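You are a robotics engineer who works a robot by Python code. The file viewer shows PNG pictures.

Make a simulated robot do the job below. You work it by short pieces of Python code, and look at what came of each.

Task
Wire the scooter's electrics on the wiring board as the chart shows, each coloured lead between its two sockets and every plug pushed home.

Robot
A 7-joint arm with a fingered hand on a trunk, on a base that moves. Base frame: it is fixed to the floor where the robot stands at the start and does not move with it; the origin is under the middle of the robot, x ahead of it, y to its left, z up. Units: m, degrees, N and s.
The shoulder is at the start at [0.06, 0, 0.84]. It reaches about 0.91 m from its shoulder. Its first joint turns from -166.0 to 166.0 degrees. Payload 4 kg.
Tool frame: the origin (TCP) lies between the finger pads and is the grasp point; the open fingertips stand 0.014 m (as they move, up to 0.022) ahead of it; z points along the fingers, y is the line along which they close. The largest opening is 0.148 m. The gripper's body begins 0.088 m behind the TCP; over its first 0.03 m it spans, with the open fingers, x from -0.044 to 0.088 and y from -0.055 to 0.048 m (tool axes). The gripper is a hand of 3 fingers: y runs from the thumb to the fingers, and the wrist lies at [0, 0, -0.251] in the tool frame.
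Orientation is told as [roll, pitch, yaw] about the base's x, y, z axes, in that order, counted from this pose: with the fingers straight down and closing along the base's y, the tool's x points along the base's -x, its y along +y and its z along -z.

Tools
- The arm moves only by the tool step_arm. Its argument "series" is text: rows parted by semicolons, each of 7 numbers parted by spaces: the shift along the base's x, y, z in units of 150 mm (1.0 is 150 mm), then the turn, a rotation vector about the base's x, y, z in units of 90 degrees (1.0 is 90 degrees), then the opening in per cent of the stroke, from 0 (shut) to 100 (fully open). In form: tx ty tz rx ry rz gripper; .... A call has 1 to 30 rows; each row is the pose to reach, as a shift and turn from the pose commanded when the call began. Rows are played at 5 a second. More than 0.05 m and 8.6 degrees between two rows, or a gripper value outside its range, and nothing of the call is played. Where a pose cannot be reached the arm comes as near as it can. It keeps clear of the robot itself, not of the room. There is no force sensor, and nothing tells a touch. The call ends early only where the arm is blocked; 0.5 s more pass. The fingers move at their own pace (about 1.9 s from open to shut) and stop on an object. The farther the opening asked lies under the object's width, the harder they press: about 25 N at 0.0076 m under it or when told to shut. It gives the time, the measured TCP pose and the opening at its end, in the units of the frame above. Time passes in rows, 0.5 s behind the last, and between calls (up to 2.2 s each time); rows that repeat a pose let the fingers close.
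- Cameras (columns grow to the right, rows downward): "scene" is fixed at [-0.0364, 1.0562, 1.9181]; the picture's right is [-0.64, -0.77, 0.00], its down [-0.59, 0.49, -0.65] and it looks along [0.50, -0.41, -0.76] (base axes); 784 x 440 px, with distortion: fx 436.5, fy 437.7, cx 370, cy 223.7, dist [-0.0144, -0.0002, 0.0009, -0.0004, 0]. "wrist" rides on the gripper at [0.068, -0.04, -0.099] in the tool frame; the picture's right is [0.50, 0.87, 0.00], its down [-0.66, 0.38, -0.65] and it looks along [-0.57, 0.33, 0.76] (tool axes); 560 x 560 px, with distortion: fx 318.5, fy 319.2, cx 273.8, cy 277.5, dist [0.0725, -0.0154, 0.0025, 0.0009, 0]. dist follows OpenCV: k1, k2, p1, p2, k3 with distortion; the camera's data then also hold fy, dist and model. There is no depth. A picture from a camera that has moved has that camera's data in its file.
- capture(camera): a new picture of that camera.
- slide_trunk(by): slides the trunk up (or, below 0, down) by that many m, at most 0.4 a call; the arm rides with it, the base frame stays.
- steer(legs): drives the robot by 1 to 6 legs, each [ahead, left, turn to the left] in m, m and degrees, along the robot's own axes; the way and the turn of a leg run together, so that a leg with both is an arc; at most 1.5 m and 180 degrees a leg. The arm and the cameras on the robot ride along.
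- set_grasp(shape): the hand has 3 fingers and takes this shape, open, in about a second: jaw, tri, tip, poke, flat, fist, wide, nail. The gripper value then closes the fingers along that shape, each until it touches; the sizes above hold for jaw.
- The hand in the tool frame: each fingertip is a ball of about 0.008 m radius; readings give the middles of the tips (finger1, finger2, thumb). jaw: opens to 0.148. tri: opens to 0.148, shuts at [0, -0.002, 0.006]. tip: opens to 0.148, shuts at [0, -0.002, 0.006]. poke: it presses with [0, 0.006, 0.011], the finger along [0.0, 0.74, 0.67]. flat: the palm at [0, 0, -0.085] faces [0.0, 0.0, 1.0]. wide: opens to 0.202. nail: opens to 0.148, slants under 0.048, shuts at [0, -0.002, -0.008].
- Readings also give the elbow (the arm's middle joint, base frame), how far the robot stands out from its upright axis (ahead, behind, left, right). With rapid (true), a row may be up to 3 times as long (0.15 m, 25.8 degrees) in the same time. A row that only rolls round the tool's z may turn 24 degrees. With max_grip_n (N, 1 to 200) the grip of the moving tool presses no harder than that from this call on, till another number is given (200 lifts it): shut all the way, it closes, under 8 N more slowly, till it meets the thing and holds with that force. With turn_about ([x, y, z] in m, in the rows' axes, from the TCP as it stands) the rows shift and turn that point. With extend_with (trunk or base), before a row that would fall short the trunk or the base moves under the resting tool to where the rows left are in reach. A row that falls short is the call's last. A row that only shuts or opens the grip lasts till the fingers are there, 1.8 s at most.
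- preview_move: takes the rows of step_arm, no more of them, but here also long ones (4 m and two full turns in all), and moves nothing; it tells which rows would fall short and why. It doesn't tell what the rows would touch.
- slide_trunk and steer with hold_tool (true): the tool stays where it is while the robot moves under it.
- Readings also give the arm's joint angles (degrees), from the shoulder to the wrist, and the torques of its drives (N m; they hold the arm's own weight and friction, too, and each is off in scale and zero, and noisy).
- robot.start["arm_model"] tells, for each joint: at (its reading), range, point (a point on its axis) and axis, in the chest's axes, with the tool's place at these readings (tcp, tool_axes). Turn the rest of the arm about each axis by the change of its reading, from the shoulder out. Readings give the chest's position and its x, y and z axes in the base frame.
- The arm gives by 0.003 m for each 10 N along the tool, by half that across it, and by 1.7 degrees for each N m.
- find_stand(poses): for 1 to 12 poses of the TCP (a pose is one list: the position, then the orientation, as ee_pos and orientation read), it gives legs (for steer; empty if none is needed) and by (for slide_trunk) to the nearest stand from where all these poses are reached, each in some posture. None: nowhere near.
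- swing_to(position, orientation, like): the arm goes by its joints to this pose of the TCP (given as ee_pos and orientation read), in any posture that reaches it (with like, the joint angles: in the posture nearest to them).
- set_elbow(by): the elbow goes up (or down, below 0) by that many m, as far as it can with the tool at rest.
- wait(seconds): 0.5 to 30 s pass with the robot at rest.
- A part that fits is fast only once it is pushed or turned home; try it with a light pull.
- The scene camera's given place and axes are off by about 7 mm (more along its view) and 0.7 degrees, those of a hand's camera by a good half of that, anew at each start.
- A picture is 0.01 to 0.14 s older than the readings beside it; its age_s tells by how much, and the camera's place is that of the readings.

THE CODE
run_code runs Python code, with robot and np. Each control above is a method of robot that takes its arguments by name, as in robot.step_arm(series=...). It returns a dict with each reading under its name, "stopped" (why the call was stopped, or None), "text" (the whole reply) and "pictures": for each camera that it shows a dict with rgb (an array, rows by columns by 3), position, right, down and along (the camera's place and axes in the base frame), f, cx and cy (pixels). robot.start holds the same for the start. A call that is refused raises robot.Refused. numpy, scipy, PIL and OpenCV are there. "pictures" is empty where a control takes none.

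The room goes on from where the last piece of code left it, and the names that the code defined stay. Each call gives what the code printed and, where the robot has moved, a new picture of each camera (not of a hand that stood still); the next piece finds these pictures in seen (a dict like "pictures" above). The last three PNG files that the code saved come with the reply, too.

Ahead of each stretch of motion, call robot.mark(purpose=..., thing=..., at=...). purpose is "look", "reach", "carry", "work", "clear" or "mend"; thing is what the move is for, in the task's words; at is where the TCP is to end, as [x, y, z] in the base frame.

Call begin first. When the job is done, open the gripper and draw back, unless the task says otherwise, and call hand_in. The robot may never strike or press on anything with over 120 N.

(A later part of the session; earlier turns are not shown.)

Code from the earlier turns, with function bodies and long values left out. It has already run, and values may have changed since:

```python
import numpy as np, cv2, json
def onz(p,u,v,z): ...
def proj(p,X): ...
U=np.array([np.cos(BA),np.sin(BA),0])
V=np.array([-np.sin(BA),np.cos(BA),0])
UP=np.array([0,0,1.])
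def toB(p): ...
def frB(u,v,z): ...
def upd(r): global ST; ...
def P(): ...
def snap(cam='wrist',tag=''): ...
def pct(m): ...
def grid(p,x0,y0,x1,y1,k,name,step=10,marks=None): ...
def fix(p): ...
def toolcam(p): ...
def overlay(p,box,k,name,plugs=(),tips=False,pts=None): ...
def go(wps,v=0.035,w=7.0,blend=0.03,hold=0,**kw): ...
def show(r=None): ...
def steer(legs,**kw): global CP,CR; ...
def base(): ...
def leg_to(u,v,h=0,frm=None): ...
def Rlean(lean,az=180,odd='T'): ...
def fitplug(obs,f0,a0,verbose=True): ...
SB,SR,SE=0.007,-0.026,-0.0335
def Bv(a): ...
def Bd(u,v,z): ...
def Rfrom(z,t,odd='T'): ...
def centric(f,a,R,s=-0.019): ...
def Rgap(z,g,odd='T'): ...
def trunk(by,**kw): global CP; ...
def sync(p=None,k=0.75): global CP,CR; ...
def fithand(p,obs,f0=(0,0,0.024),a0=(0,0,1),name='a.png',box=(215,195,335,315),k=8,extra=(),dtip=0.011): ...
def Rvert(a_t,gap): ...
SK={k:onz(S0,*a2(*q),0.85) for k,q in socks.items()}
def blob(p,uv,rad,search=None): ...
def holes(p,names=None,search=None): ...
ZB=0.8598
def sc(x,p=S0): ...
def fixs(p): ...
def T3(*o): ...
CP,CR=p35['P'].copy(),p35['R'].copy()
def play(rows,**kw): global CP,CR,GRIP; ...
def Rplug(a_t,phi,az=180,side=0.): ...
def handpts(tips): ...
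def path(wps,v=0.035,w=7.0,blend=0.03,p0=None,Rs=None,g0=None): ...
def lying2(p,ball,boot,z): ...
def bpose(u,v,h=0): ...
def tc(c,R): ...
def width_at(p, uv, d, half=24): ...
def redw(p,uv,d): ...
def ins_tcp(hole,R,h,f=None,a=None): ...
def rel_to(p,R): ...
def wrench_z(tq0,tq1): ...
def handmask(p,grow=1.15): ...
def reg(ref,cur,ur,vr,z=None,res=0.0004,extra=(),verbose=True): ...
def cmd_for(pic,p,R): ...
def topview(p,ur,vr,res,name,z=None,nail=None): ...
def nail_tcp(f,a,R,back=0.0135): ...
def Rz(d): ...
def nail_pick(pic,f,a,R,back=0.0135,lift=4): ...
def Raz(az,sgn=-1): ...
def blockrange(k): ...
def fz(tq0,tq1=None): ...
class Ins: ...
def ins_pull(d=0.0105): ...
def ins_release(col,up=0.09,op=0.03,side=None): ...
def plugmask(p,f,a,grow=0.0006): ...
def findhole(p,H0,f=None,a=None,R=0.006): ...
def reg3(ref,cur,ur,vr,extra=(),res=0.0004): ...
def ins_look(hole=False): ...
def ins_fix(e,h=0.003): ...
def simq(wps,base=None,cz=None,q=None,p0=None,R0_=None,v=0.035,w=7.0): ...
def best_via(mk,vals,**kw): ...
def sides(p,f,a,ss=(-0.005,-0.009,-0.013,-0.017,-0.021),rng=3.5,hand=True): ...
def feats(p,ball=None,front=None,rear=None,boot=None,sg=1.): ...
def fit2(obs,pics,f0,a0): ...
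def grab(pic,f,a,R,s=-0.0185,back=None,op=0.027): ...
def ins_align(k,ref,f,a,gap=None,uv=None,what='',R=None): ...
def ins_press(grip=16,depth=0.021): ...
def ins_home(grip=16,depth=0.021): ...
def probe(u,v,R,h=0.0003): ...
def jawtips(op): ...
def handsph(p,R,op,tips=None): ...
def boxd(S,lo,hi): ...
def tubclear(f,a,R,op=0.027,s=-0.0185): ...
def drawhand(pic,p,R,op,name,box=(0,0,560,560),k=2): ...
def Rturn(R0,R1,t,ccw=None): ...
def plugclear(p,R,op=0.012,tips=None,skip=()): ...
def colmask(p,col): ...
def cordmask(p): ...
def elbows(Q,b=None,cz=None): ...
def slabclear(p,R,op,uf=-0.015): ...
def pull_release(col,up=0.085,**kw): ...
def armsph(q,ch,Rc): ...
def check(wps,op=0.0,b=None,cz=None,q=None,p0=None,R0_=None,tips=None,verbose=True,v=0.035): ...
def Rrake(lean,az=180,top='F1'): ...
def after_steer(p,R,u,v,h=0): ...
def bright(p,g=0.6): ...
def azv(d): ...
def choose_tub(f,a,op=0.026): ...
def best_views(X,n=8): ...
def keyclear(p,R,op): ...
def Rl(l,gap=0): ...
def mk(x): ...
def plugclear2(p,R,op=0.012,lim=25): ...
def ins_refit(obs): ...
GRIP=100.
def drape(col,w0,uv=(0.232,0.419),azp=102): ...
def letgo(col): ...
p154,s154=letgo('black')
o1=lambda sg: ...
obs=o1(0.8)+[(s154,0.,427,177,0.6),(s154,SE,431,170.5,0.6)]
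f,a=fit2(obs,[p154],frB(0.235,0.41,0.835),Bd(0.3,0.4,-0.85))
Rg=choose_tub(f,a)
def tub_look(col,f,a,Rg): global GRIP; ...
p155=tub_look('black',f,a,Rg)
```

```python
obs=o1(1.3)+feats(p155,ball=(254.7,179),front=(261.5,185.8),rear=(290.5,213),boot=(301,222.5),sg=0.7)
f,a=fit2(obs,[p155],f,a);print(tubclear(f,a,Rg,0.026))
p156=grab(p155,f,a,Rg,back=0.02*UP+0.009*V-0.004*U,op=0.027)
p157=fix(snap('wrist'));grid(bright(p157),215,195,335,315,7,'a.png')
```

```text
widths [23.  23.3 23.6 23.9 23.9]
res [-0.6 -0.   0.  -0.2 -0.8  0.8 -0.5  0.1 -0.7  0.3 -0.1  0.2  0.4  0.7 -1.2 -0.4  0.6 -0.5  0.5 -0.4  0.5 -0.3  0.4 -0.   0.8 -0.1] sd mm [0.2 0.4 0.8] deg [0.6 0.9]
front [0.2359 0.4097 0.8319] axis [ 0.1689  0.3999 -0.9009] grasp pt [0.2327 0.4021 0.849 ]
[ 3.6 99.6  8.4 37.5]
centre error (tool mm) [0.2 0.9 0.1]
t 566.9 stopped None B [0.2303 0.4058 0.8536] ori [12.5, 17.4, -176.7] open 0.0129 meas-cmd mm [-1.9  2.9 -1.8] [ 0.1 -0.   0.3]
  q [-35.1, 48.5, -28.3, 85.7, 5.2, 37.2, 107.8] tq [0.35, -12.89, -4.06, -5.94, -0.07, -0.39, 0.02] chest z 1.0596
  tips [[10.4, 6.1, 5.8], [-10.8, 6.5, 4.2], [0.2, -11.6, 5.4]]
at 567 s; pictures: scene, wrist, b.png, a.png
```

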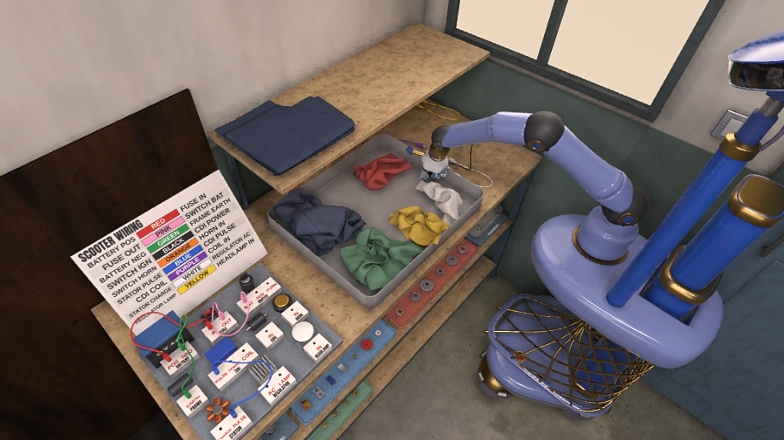

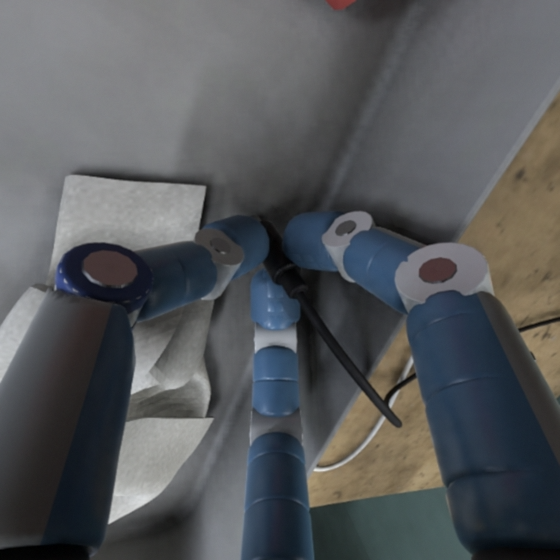

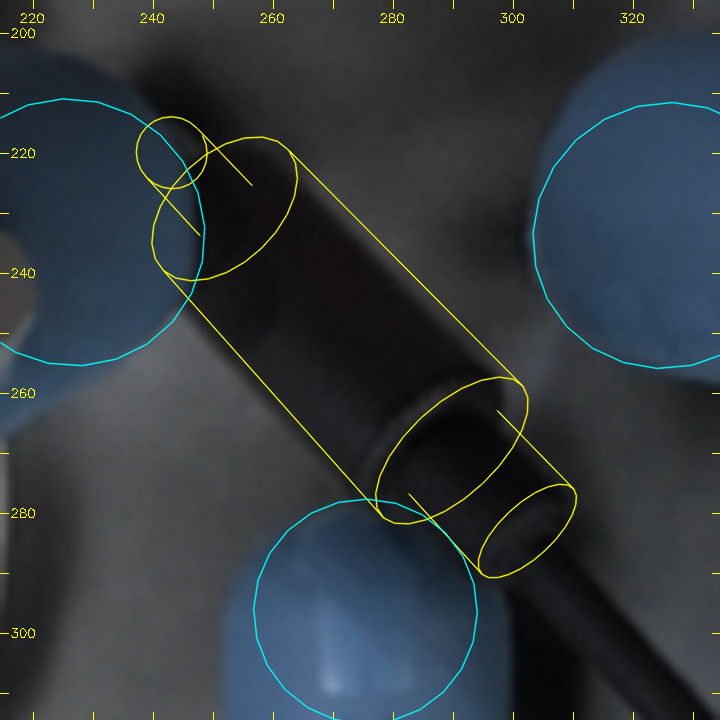

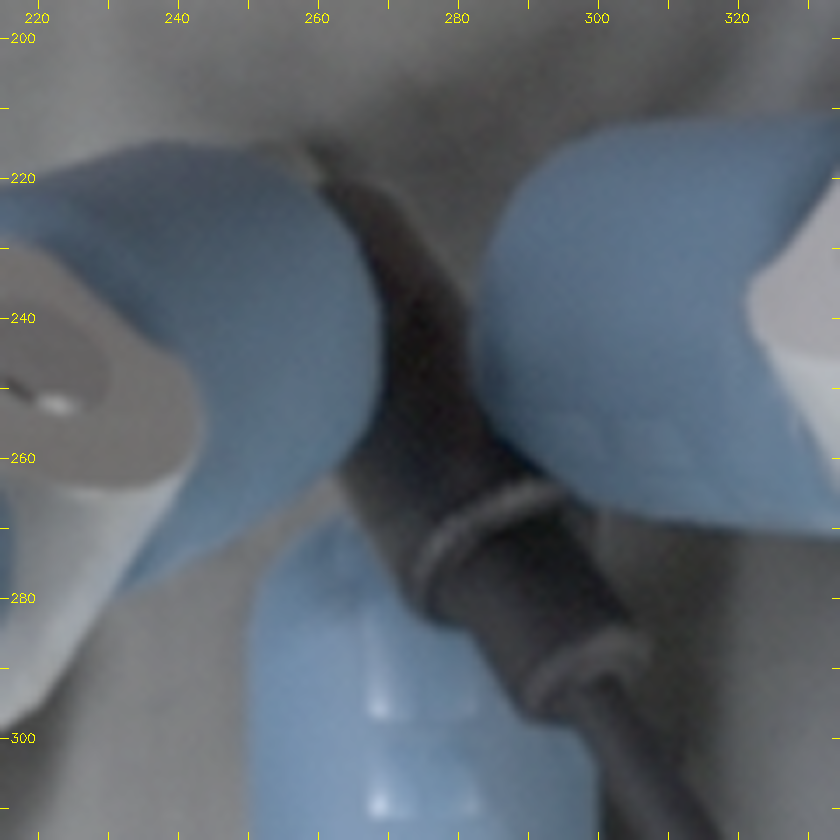

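```python
sync(p157)
Rt=Rgap(Bd(.2,-.3,-1),-V)
w=[(CP+0.045*UP+0.006*V-0.012*U,None,None),(frB(0.18,0.31,1.01),Rt,None),(frB(0.14,0.21,1.14),Rt,None),(frB(0.10,0.18,1.255),Rt,None),(frB(-0.01,0.25,1.27),Rt,None)]
Q,e,m=check(w,0.012)
ae=np.array([0.0,-0.38,0.93]);ae/=np.linalg.norm(ae);fe=np.array([0.0,-0.006,0.022])
BLUE=np.array([(0.16,1.34,0.893),(0.155,1.333,0.908),(0.14,1.315,0.912),(0.122,1.291,0.905),(0.108,1.282,0.909),(0.09,1.26,0.909),(0.074,1.252,0.925),(0.061,1.251,0.94),(0.045,1.248,0.947),(0.033,1.25,0.95),(0.012,1.28,0.953),(0.008,1.316,0.953),(0.015,1.335,0.947),(0.033,1.36,0.92),(0.0416,1.369,0.893)])
def dense(C,n=6): return np.vstack([C[i]+(C[i+1]-C[i])*t for i in range(len(C)-1) for t in np.linspace(0,1,n,endpoint=False)]+[C[-1]])
def cordclear(p,R,C,op=0.012):
    S=handsph(p,R,op);D=np.linalg.norm(S[:,None,:3]-dense(C)[None],axis=2)-S[:,3:4]-0.002;i,j=np.unravel_index(D.argmin(),D.shape);return round(1e3*D.min()),int(S[i,4]),dense(C)[j].round(3).tolist()
for g in (-165,-150,-135,-60,-45,-30,60,90):
    R=Rvert(ae,g);pp=ins_tcp(SK['CDI_POWER'],R,-0.012,fe,ae);print(g,plugclear2(pp,R),cordclear(pp,R,BLUE))
for bu,bv in ((-0.43,1.23),(-0.45,1.23)):
    pb,Rb,bb=after_steer(w[-1][0],Rt,bu,bv);print(toB(pb))
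    Ri=Rvert(ae,-148);ph=ins_tcp(SK['CDI_POWER'],Ri,0.022,fe,ae)
    w2=[(frB(-0.04,1.205,1.12),Rturn(Rb,Ri,0.4),None),(frB(0.06,1.235,1.03),Rturn(Rb,Ri,0.8),None),(ph+0.05*UP-0.01*U-0.01*V,Ri,None),(ph,Ri,None),(ph-0.035*UP,Ri,None)]
    check(w2,0.012,b=bb,q=Q[-1],p0=pb,R0_=Rb)
```

```text
rows 20 ik err 0.0001 q end [-37. -10. -29.  85. -22.  94.  95.] travel 288 max|q| [ 37.  48.  38.  89.  22.  94. 108.] min q4 68.0 
  clear mm {'shelf': (55, 4, 3), 'tubR': (8, 0, 1), 'bench': (27, 0, 2)}
-165 {'CDI_PULSE': (8, 4)} (-12, 1, [0.148, 1.324, 0.91])
-150 {'CDI_PULSE': (13, 12)} (-10, 1, [0.143, 1.318, 0.911])
-135 {'CDI_PULSE': (10, 14)} (-9, 1, [0.137, 1.311, 0.911])
-60 {'CDI_PULSE': (6, 10)} (1, 1, [0.122, 1.291, 0.905])
-45 {'CDI_PULSE': (14, 16)} (8, 1, [0.122, 1.291, 0.905])
-30 {'CDI_PULSE': (11, 8)} (7, 0, [0.155, 1.333, 0.908])
60 {'CDI_PULSE': (16, 20)} (-9, 0, [0.137, 1.311, 0.911])
90 {'CDI_PULSE': (22, 28)} (-13, 0, [0.131, 1.303, 0.909])
[-0.0252  1.1692  1.27  ]
rows 17 ik err 0.0001 q end [-22.  62. -26.  53.  13.  89. 150.] travel 296 max|q| [ 37.  62.  31. 105.  22.  95. 150.] min q4 52.0 
  clear mm {'bench': (40, 16, 2)}
[-0.0452  1.1692  1.27  ]
rows 17 ik err 0.0002 q end [-20.  67. -27.  41.  15.  95. 151.] travel 314 max|q| [ 37.  67.  31. 101.  22. 101. 151.] min q4 40.0 
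  clear mm {'bench': (40, 16, 2)}
at 567 s; pictures: none, as the robot has not moved
```

```python
robot.mark(purpose='carry',thing='black lead to CDI POWER',at=list(map(float,SK['CDI_POWER']+0.045*UP)))
go(w,v=0.03,blend=0.03,hold=1);show()
p158=fix(snap('wrist'));s=fixs(snap('scene'));grid(s,420,30,600,220,5,'b.png')
```

```text
t 571.9 stopped None B [-0.0084  0.2495  1.2687] ori [16.4, 11.7, -174.0] open 0.0122 meas-cmd mm [ 1.6 -0.3 -1.3] [ 0.  -0.4 -0.4]
  q [-34.3, -9.4, -27.0, 85.5, -22.0, 92.8, 95.2] tq [0.74, -3.18, 0.58, -7.31, -0.15, -0.2, -0.02] chest z 1.0596
  tips [[10.4, 6.1, 5.8], [-10.4, 6.8, 5.4], [-0.3, -11.4, 5.4]]
at 572 s; pictures: scene, wrist, b.png
```

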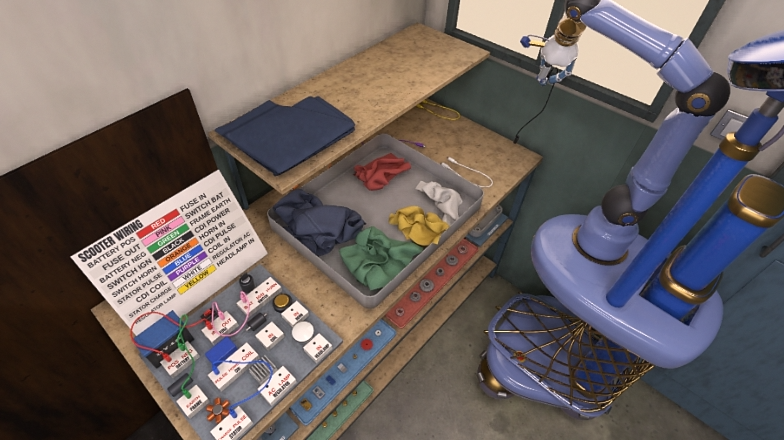

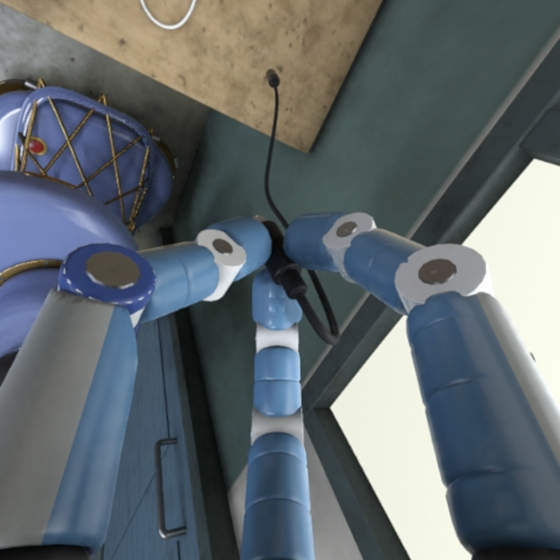

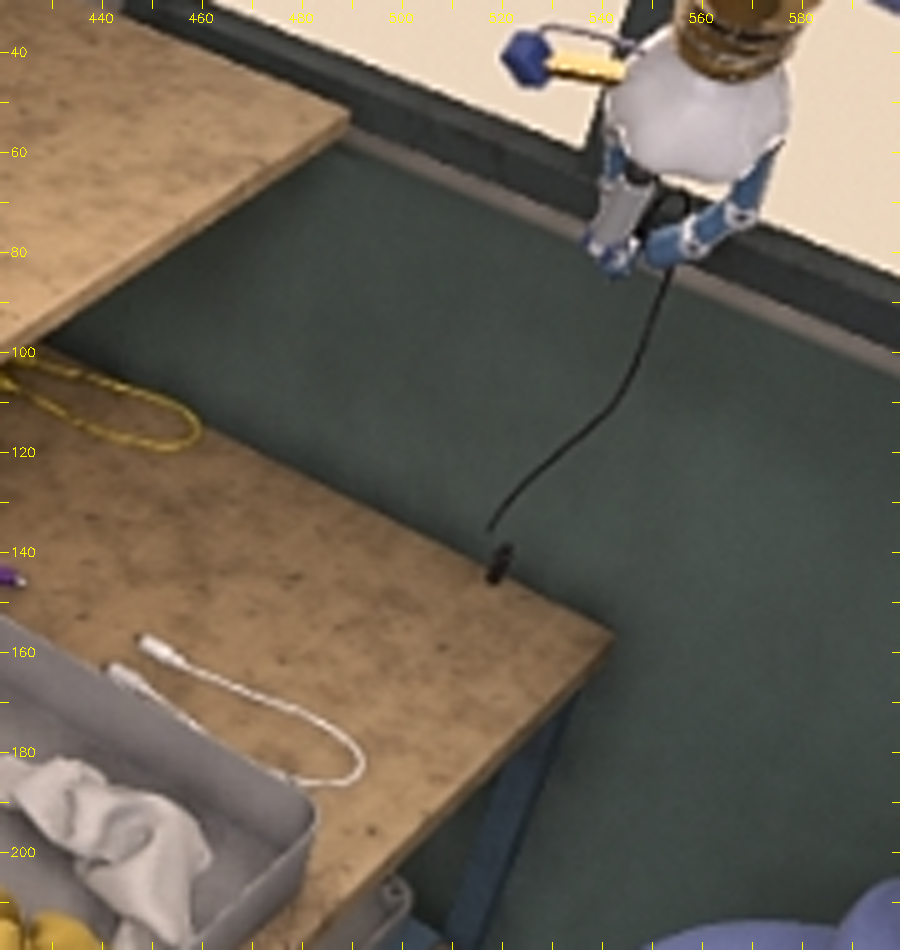

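```python
steer([leg_to(-0.435,1.23,0)]);print(base());show()
p159=fix(snap('wrist'));s159=fixs(snap('scene'));grid(bright(p159),215,195,335,315,7,'a.png');grid(s159,280,310,370,400,9,'b.png')
```

```text
[-0.4414  1.2319 -0.9   ]
t 580.9 stopped None B [-0.0372  1.163   1.2686] ori [16.4, 11.6, -173.6] open 0.0123 meas-cmd mm [-0.7  1.  -0.5] [ 0.  -0.3 -0.3]
  q [-34.3, -9.4, -27.0, 85.5, -21.9, 92.9, 95.1] tq [0.29, -3.17, 1.09, -7.09, -0.2, -0.26, 0.02] chest z 1.0587
  tips [[10.4, 6.1, 5.8], [-10.4, 6.8, 5.4], [0.4, -11.5, 4.7]]
at 581 s; pictures: scene, wrist, a.png, b.png
```

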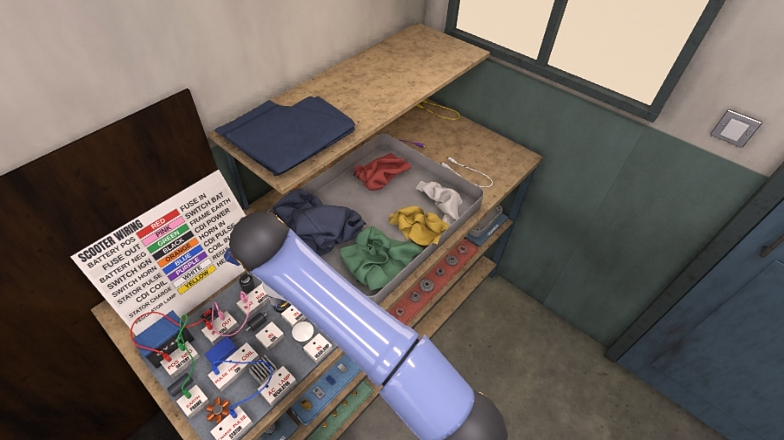

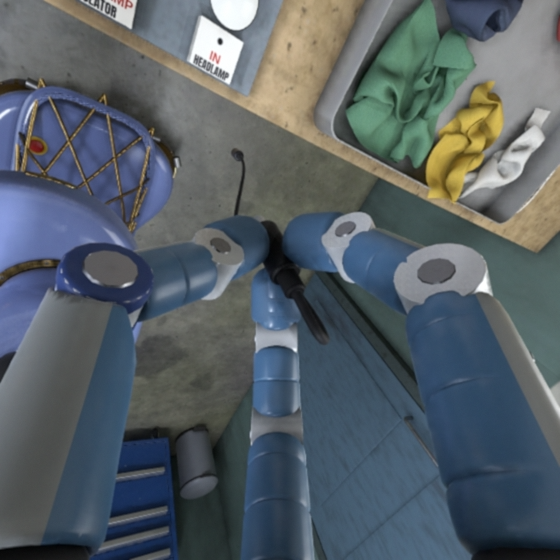

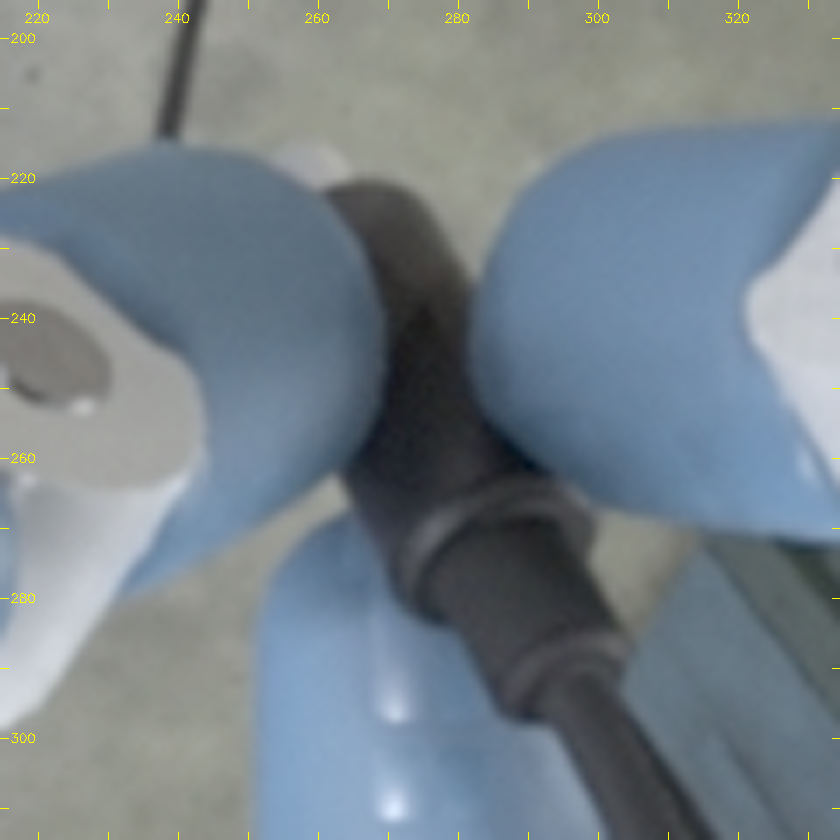

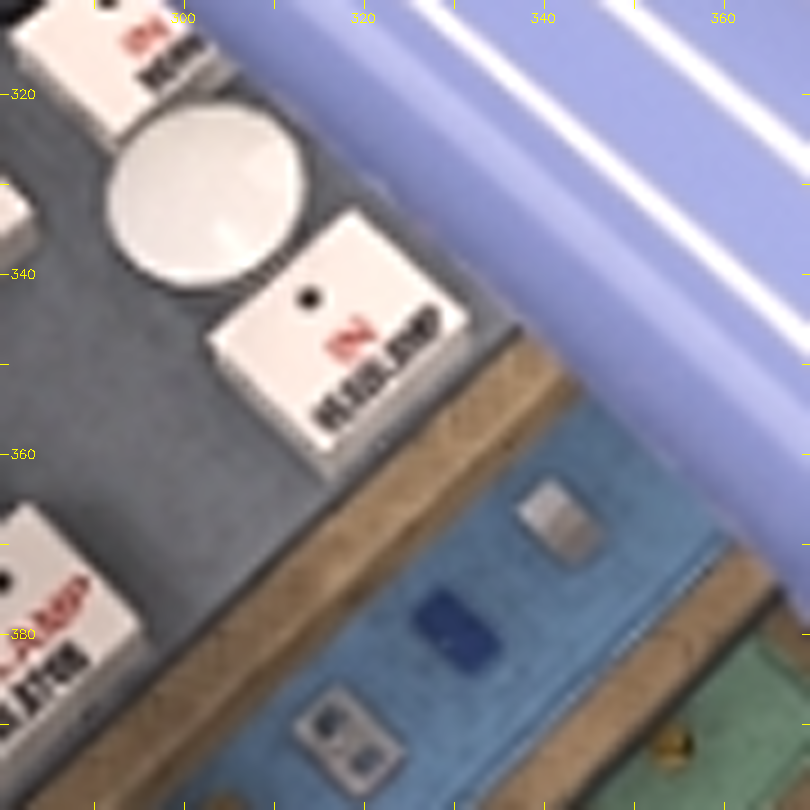

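```python
fh,ah=fithand(p159,[(SB,258.5,220.8,0.8),(0.,264.5,231,1),(SR,285,273,0.8),(SE,295,291,0.8),('w',SR,31,1.2)],fe,ae,dtip=0.012)
print(toB(onz(p159,237,154,0.95))-toB(P()))
k='CDI_POWER';Ri=Rvert(ah,-140);ph=ins_tcp(SK[k],Ri,0.026,fh,ah)
def mk(x): return [(frB(-0.045,1.215,1.11),Rturn(CR,Ri,x[0]),None),(frB(0.07,1.225,1.02),Rturn(CR,Ri,x[1]),None),(ph+0.045*UP-0.008*U-0.025*V,Ri,None),(ph,Ri,None)]
x=best_via(mk,[(a_,b_) for a_ in (0.1,0.4) for b_ in (0.6,0.85)]);Q,e,m=check(mk(x)+[(ph-0.038*UP,Ri,None)],0.012)
print(min(cordclear(p,R,BLUE)[0] for p,R,g in path(mk(x))),plugclear2(ins_tcp(SK[k],Ri,-0.012,fh,ah),Ri))
```

```text
res [ 0.1 -0.2 -0.7 -0.2  1.6  2.1 -1.3 -1.7  1.2 -0.4  0.   0.3 -0.3] sd mm [0.4 0.3 0.6] deg [0.9 0.6]
f [-0.8 -5.4 21.7] a [-0.041 -0.368  0.929] theta 21.7 tips along [-19.4 -19.2 -13.6] dist [11.4 11.7 11.9]
[-0.0211 -0.0861 -0.3186]
275 ((0.4, 0.85), array([-24.,  58., -23.,  51.,   6.,  90., 145.]), np.float64(0.0))
283 ((0.4, 0.6), array([-24.,  58., -24.,  51.,   6.,  90., 145.]), np.float64(0.0))
308 ((0.1, 0.85), array([-24.,  58., -24.,  51.,   6.,  90., 145.]), np.float64(0.0))
rows 17 ik err 0.0001 q end [-24.  61. -23.  54.   6.  86. 146.] travel 283 max|q| [ 34.  61.  27. 106.  22.  93. 146.] min q4 53.0 
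  clear mm {'bench': (40, 16, 2)}
0 {'CDI_PULSE': (12, 16)}
at 581 s; pictures: a.png
```

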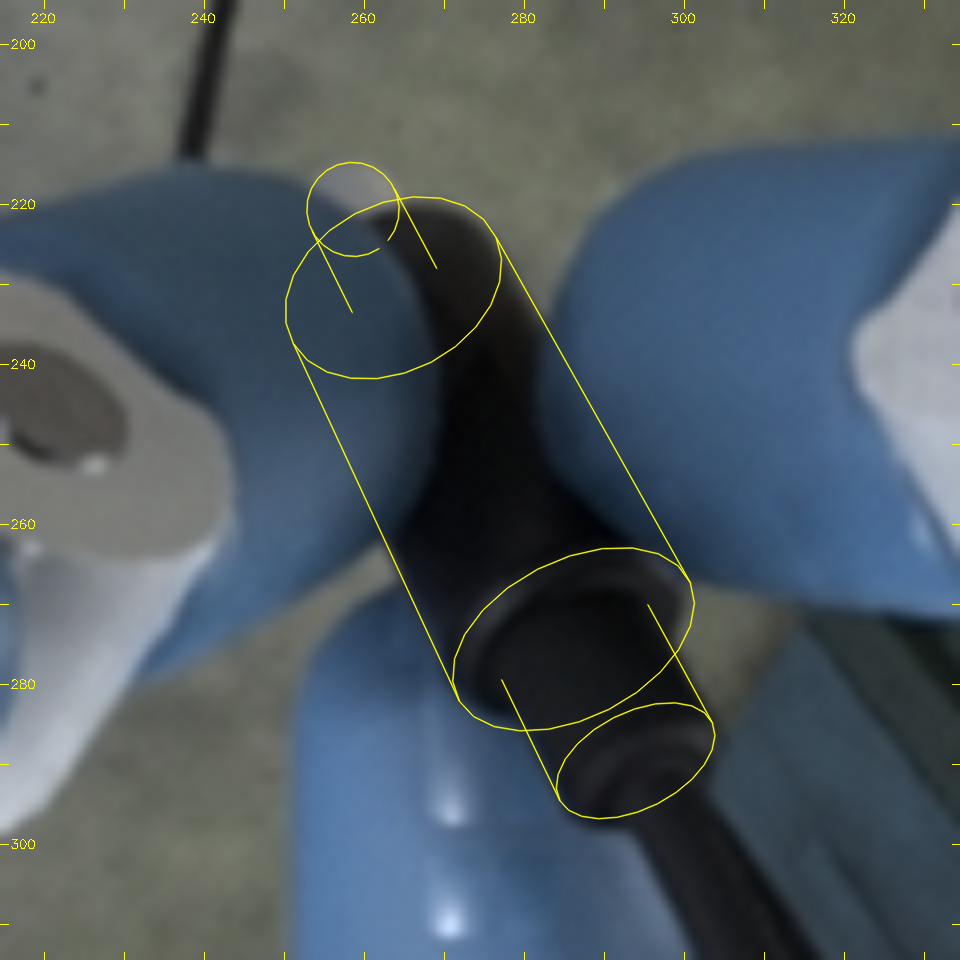

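```python
go(mk(x),v=0.026,blend=0.02,hold=2);show()
p160=fix(snap('wrist'));s160=fixs(snap('scene'));overlay(toolcam(bright(p160,0.7)),(215,185,335,315),7,'a.png',plugs=[(fh,ah)]);grid(s160,180,290,360,430,5,'b.png')
```

```text
t 588.1 stopped None B [0.161  1.3018 0.9172] ori [21.6, 2.8, 137.1] open 0.0118 meas-cmd mm [ 1.5  1.2 -0.2] [-0.3 -0.3 -0.2]
  q [-23.7, 58.0, -23.3, 51.6, 5.6, 89.7, 146.2] tq [0.28, -14.53, -2.88, -6.0, -0.13, 0.25, -0.06] chest z 1.0589
  tips [[10.1, 5.3, 4.7], [-10.5, 6.4, 5.1], [0.4, -11.5, 4.7]]
at 588 s; pictures: scene, wrist, a.png, b.png
```

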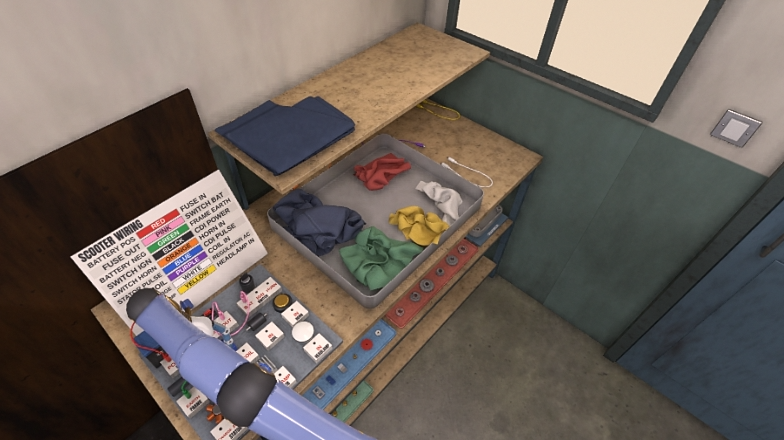

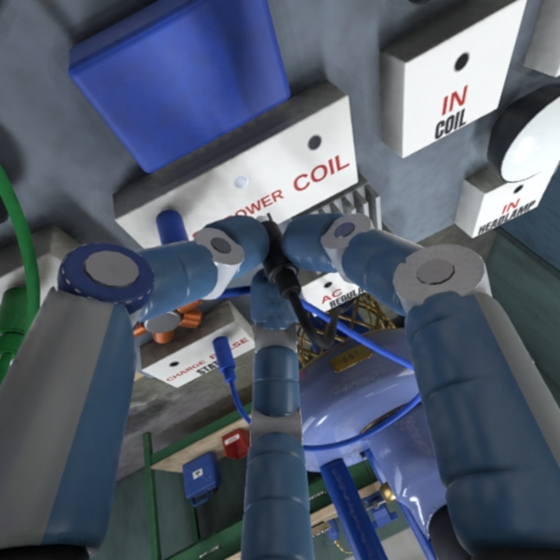

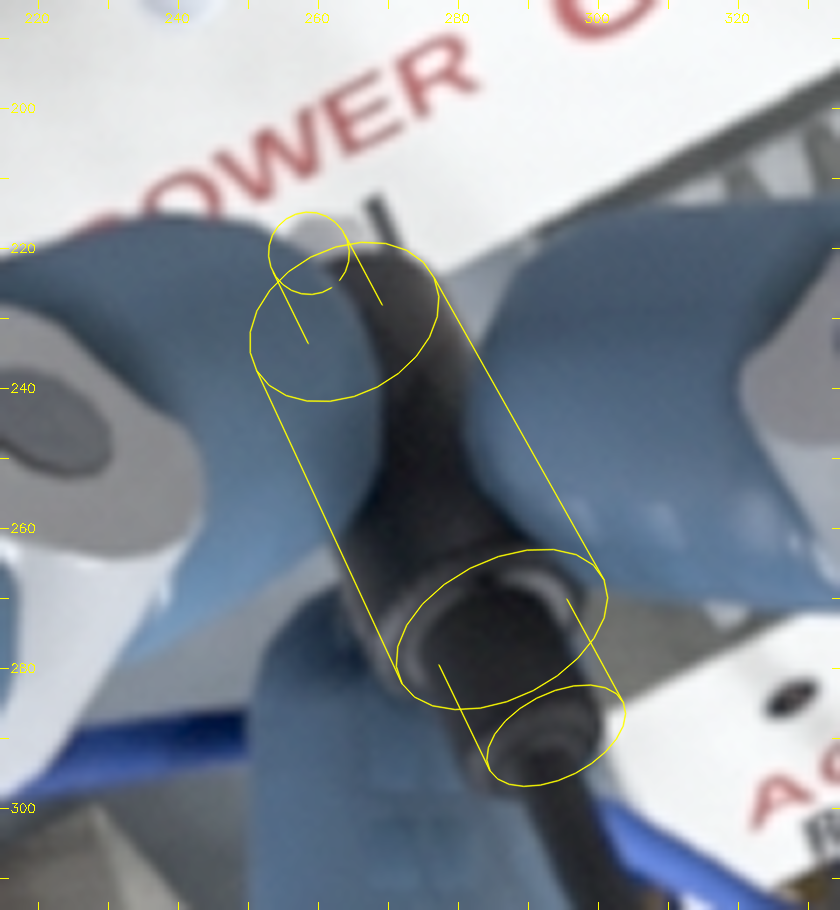

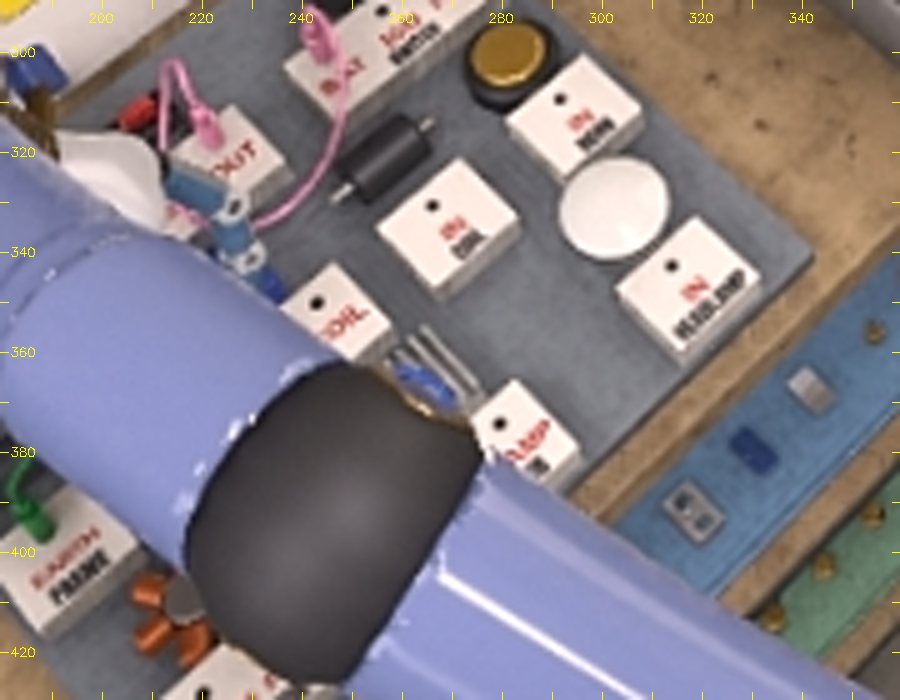

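```python
grid(bright(p160,0.55),260,230,430,400,6,'b.png')
fh,ah=fithand(p160,[(SB,260.5,221,0.8),(0.,265.3,231,1),(SR,282.7,273.7,0.8),(SE,291,291,0.8),('w',SR,31,1.2)],fh,ah,dtip=0.012)
print(Bv(p160['R']@ah));H,c=findhole(p160,SK['CDI_POWER'],fh,ah);print(toB(H),c,proj(p160,H),toB(onz(p160,240.5,182.5,ZB)));grid(p160,215,160,265,205,14,'c.png',step=5)
```

```text
res [-0.  -0.2 -0.5 -0.1  1.2  1.6 -1.1 -1.2  1.2 -0.4 -0.   0.4 -0.5] sd mm [0.4 0.3 0.6] deg [0.8 0.6]
f [-0.8 -4.9 22. ] a [-0.024 -0.316  0.949] theta 18.4 tips along [-19.9 -19.4 -14.4] dist [11.2 11.5 11.8]
[-0.0254 -0.055  -0.9982]
[0.1623 1.2998 0.8598] 0.6733465120609642 [[238.7968 181.9724]] [0.1616 1.2992 0.8598]
at 588 s; pictures: b.png, a.png, c.png
```

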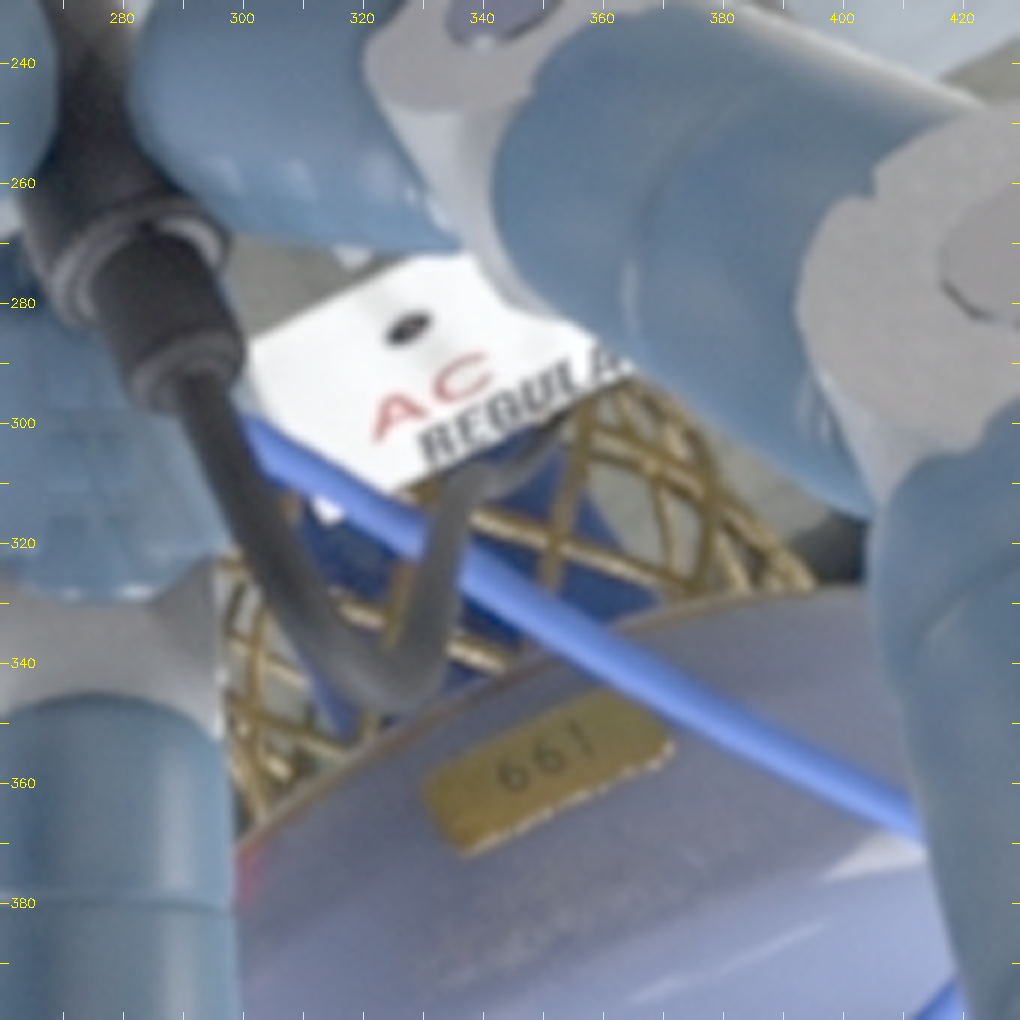

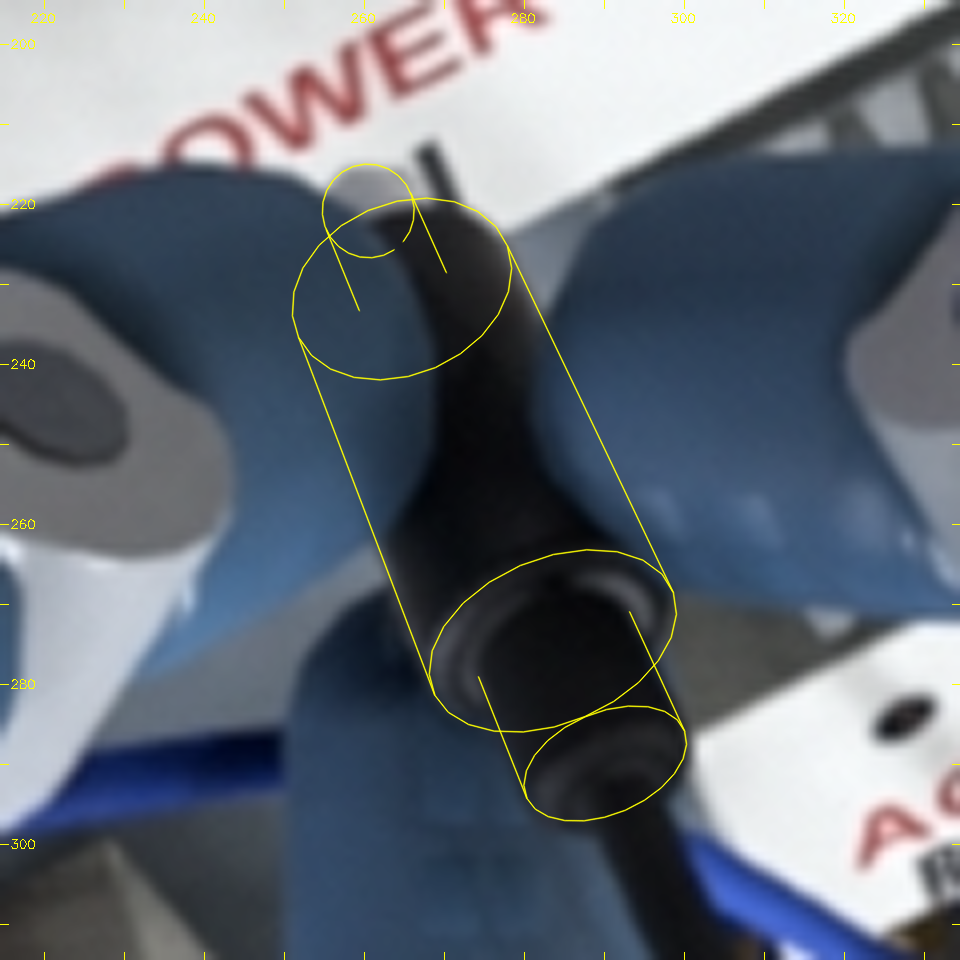

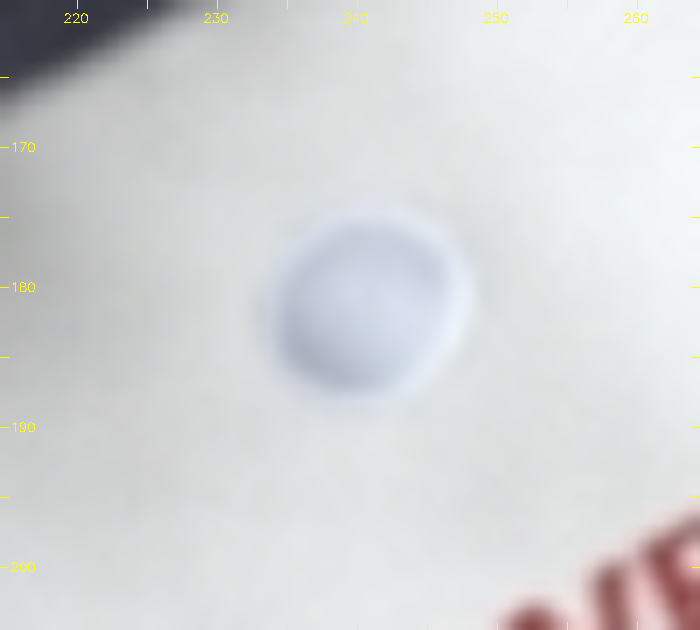

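```python
ins_align('CDI_POWER',p160,fh,ah,gap=-140,uv=(240.7,181.3),what='black plug into CDI POWER')
```

```text
hole [0.1621 1.2988 0.8598] was [0.1573 1.2987 0.8598]
  hole seen [-5.2  6.1  0. ] corr 0.52
  reg [ 0.6 -0.6  0. ] score 0.83 TCP [0.1638 1.2989 0.8981]
tip-hole mm [-0.4 -1.3  6.4] axis [-0.003 -0.004 -1.   ]
t 589.7 stopped None B [0.1628 1.2997 0.8979] ori [18.6, 1.5, 137.0] open 0.0117 meas-cmd mm [1. 1. 1.] [-0.5 -0.3 -0.1]
  q [-22.7, 57.2, -22.3, 55.9, 7.2, 84.3, 144.8] tq [0.71, -13.96, -2.85, -6.42, -0.08, 0.42, -0.03] chest z 1.0589
  tips [[10.6, 5.5, 5.2], [-10.5, 6.4, 5.1], [0.4, -11.5, 4.7]]
at 590 s; pictures: scene, wrist, a.png
```

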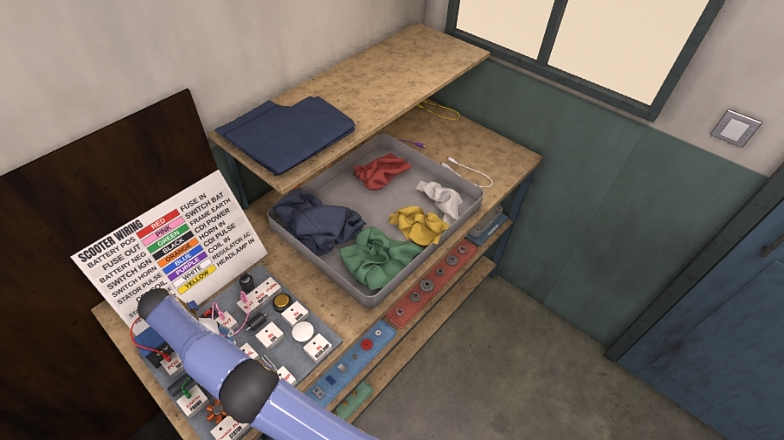

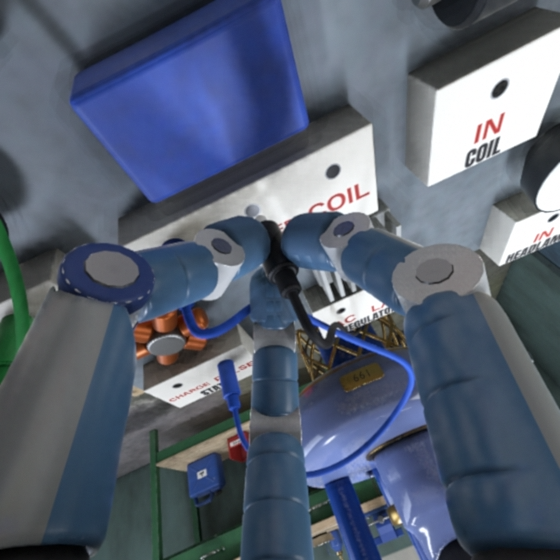

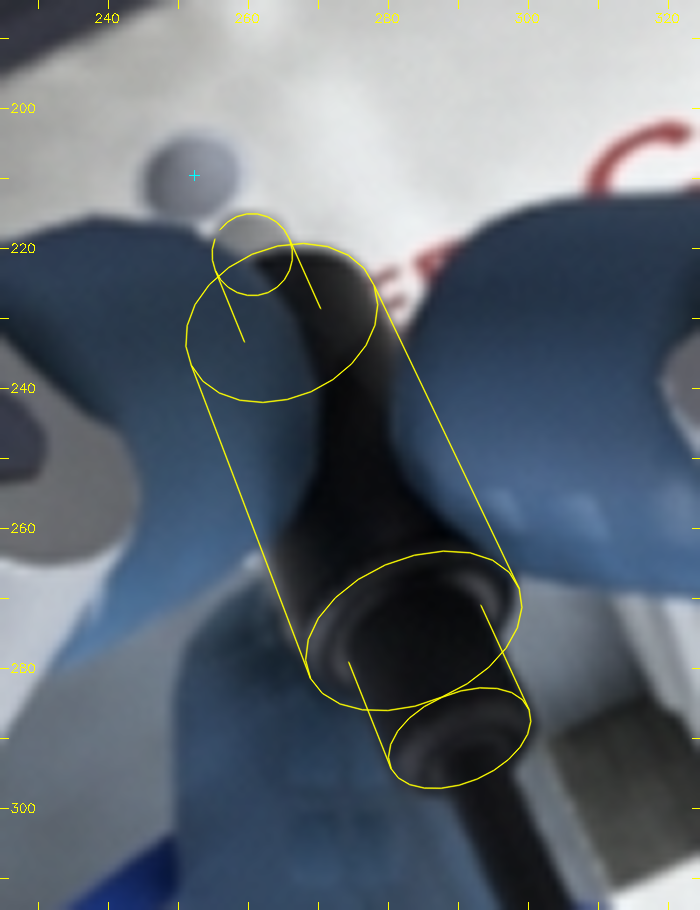

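```python
ins_press()
```

```text
reg [ 0.9 -0.5  0.2] score 0.87 TCP [0.163  1.3009 0.8871]
tip-hole mm [-1.1  0.6 -4.6] axis [-0.003 -0.004 -1.   ]
half in, F 2.2 shift [-0.1 -0.1  0. ]
t 593.2 stopped None B [0.162  1.3011 0.8775] ori [18.6, 1.6, 137.0] open 0.0121 meas-cmd mm [-0.7  0.5  8. ] [-0.6 -0.4 -0.1]
  q [-22.8, 59.0, -22.1, 56.2, 7.6, 82.2, 145.2] tq [0.63, -7.99, -0.84, -1.83, 0.36, -1.42, 0.02] chest z 1.0578
  tips [[10.1, 5.9, 5.7], [-9.6, 6.4, 4.0], [0.4, -9.4, 4.6]]
  reg [ 1.2 -0.1 -0.1] score 0.87 TCP [0.1641 1.3011 0.878 ]
tip-hole mm [ -0.    0.8 -13.8] axis [-0.001 -0.005 -1.   ]
pressed, F 12.9
at 593 s; pictures: scene, wrist, b.png, a.png
```

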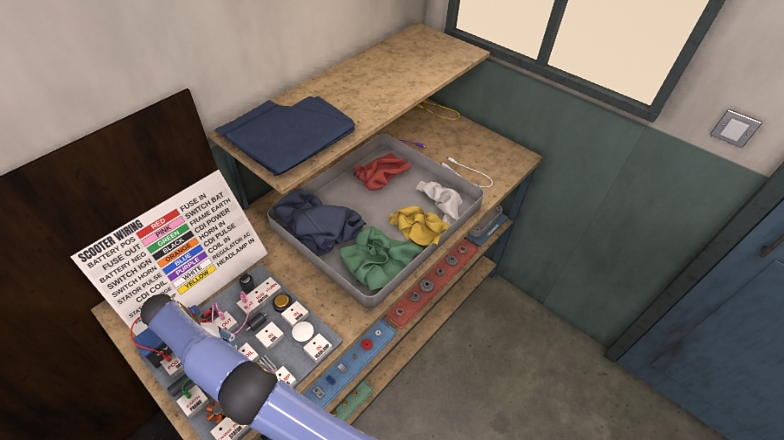

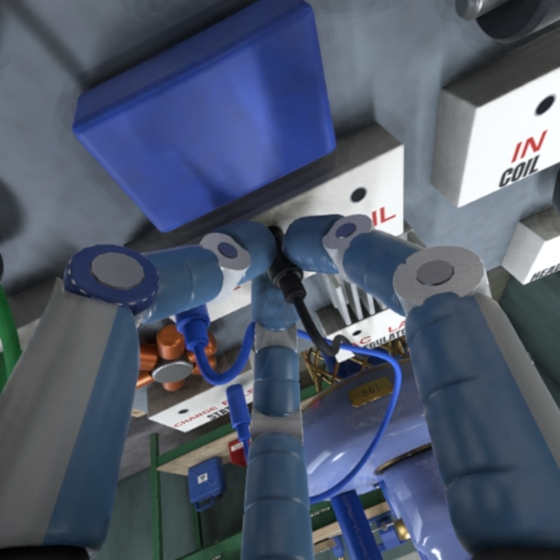

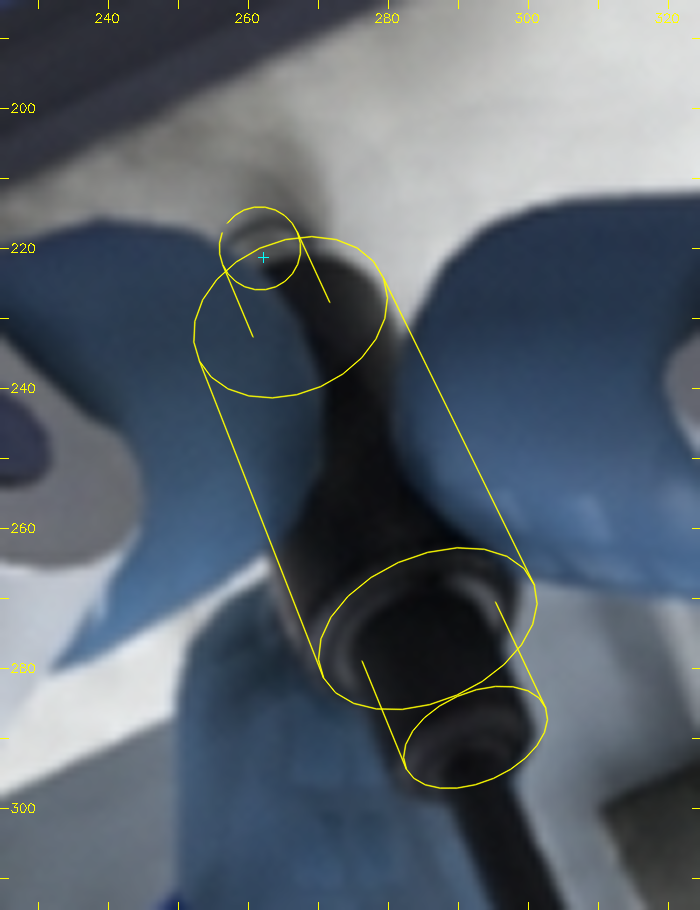

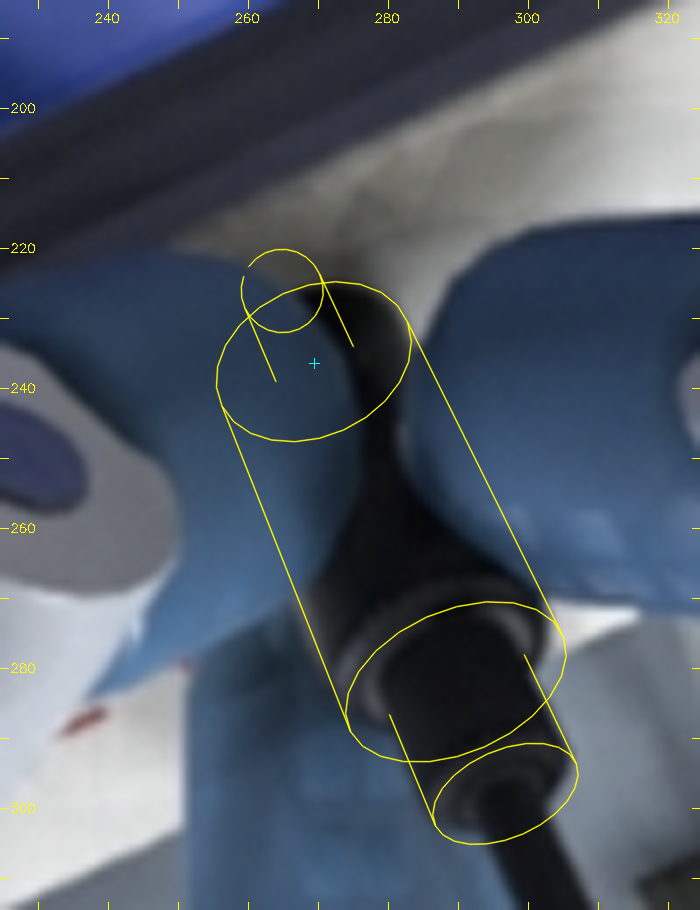

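```python
p161=pull_release('black',up=0.08,op=0.026)
s161=fixs(snap('scene'));grid(s161,180,290,360,430,5,'b.png')
```

```text
t 594.1 stopped None B [0.1629 1.3013 0.8785] ori [18.7, 1.3, 137.1] open 0.012 meas-cmd mm [ 0.7  1.4 -1.5] [-0.5 -0.1 -0. ]
  q [-22.8, 58.5, -22.1, 56.6, 7.6, 82.4, 145.1] tq [1.27, -14.76, -4.34, -6.53, -0.57, 0.13, -0.03] chest z 1.0581
  tips [[10.1, 5.9, 5.7], [-11.1, 4.9, 3.2], [0.0, -9.4, 3.8]]
  reg [ 0.8 -0.3  0.1] score 0.87 TCP [0.1635 1.3004 0.8795]
tip-hole mm [ -0.7   0.2 -12.3] axis [-0.005 -0.002 -1.   ]
pull, F -1.8
rise mm 1.5
t 596.4 stopped None B [0.1813 1.3188 0.9526] ori [18.5, 1.4, 136.6] open 0.0254 meas-cmd mm [ 0.8  1.5 -2.1] [-0.4 -0.3 -0.5]
  q [-20.8, 61.1, -22.1, 37.3, 8.1, 98.5, 146.4] tq [0.6, -14.47, -1.94, -6.63, -0.11, 0.46, 0.0] chest z 1.0584
  tips [[17.6, 11.1, 6.1], [-18.1, 10.1, 6.0], [0.1, -20.9, 5.2]]
at 596 s; pictures: scene, wrist, c.png, a.png, b.png
```

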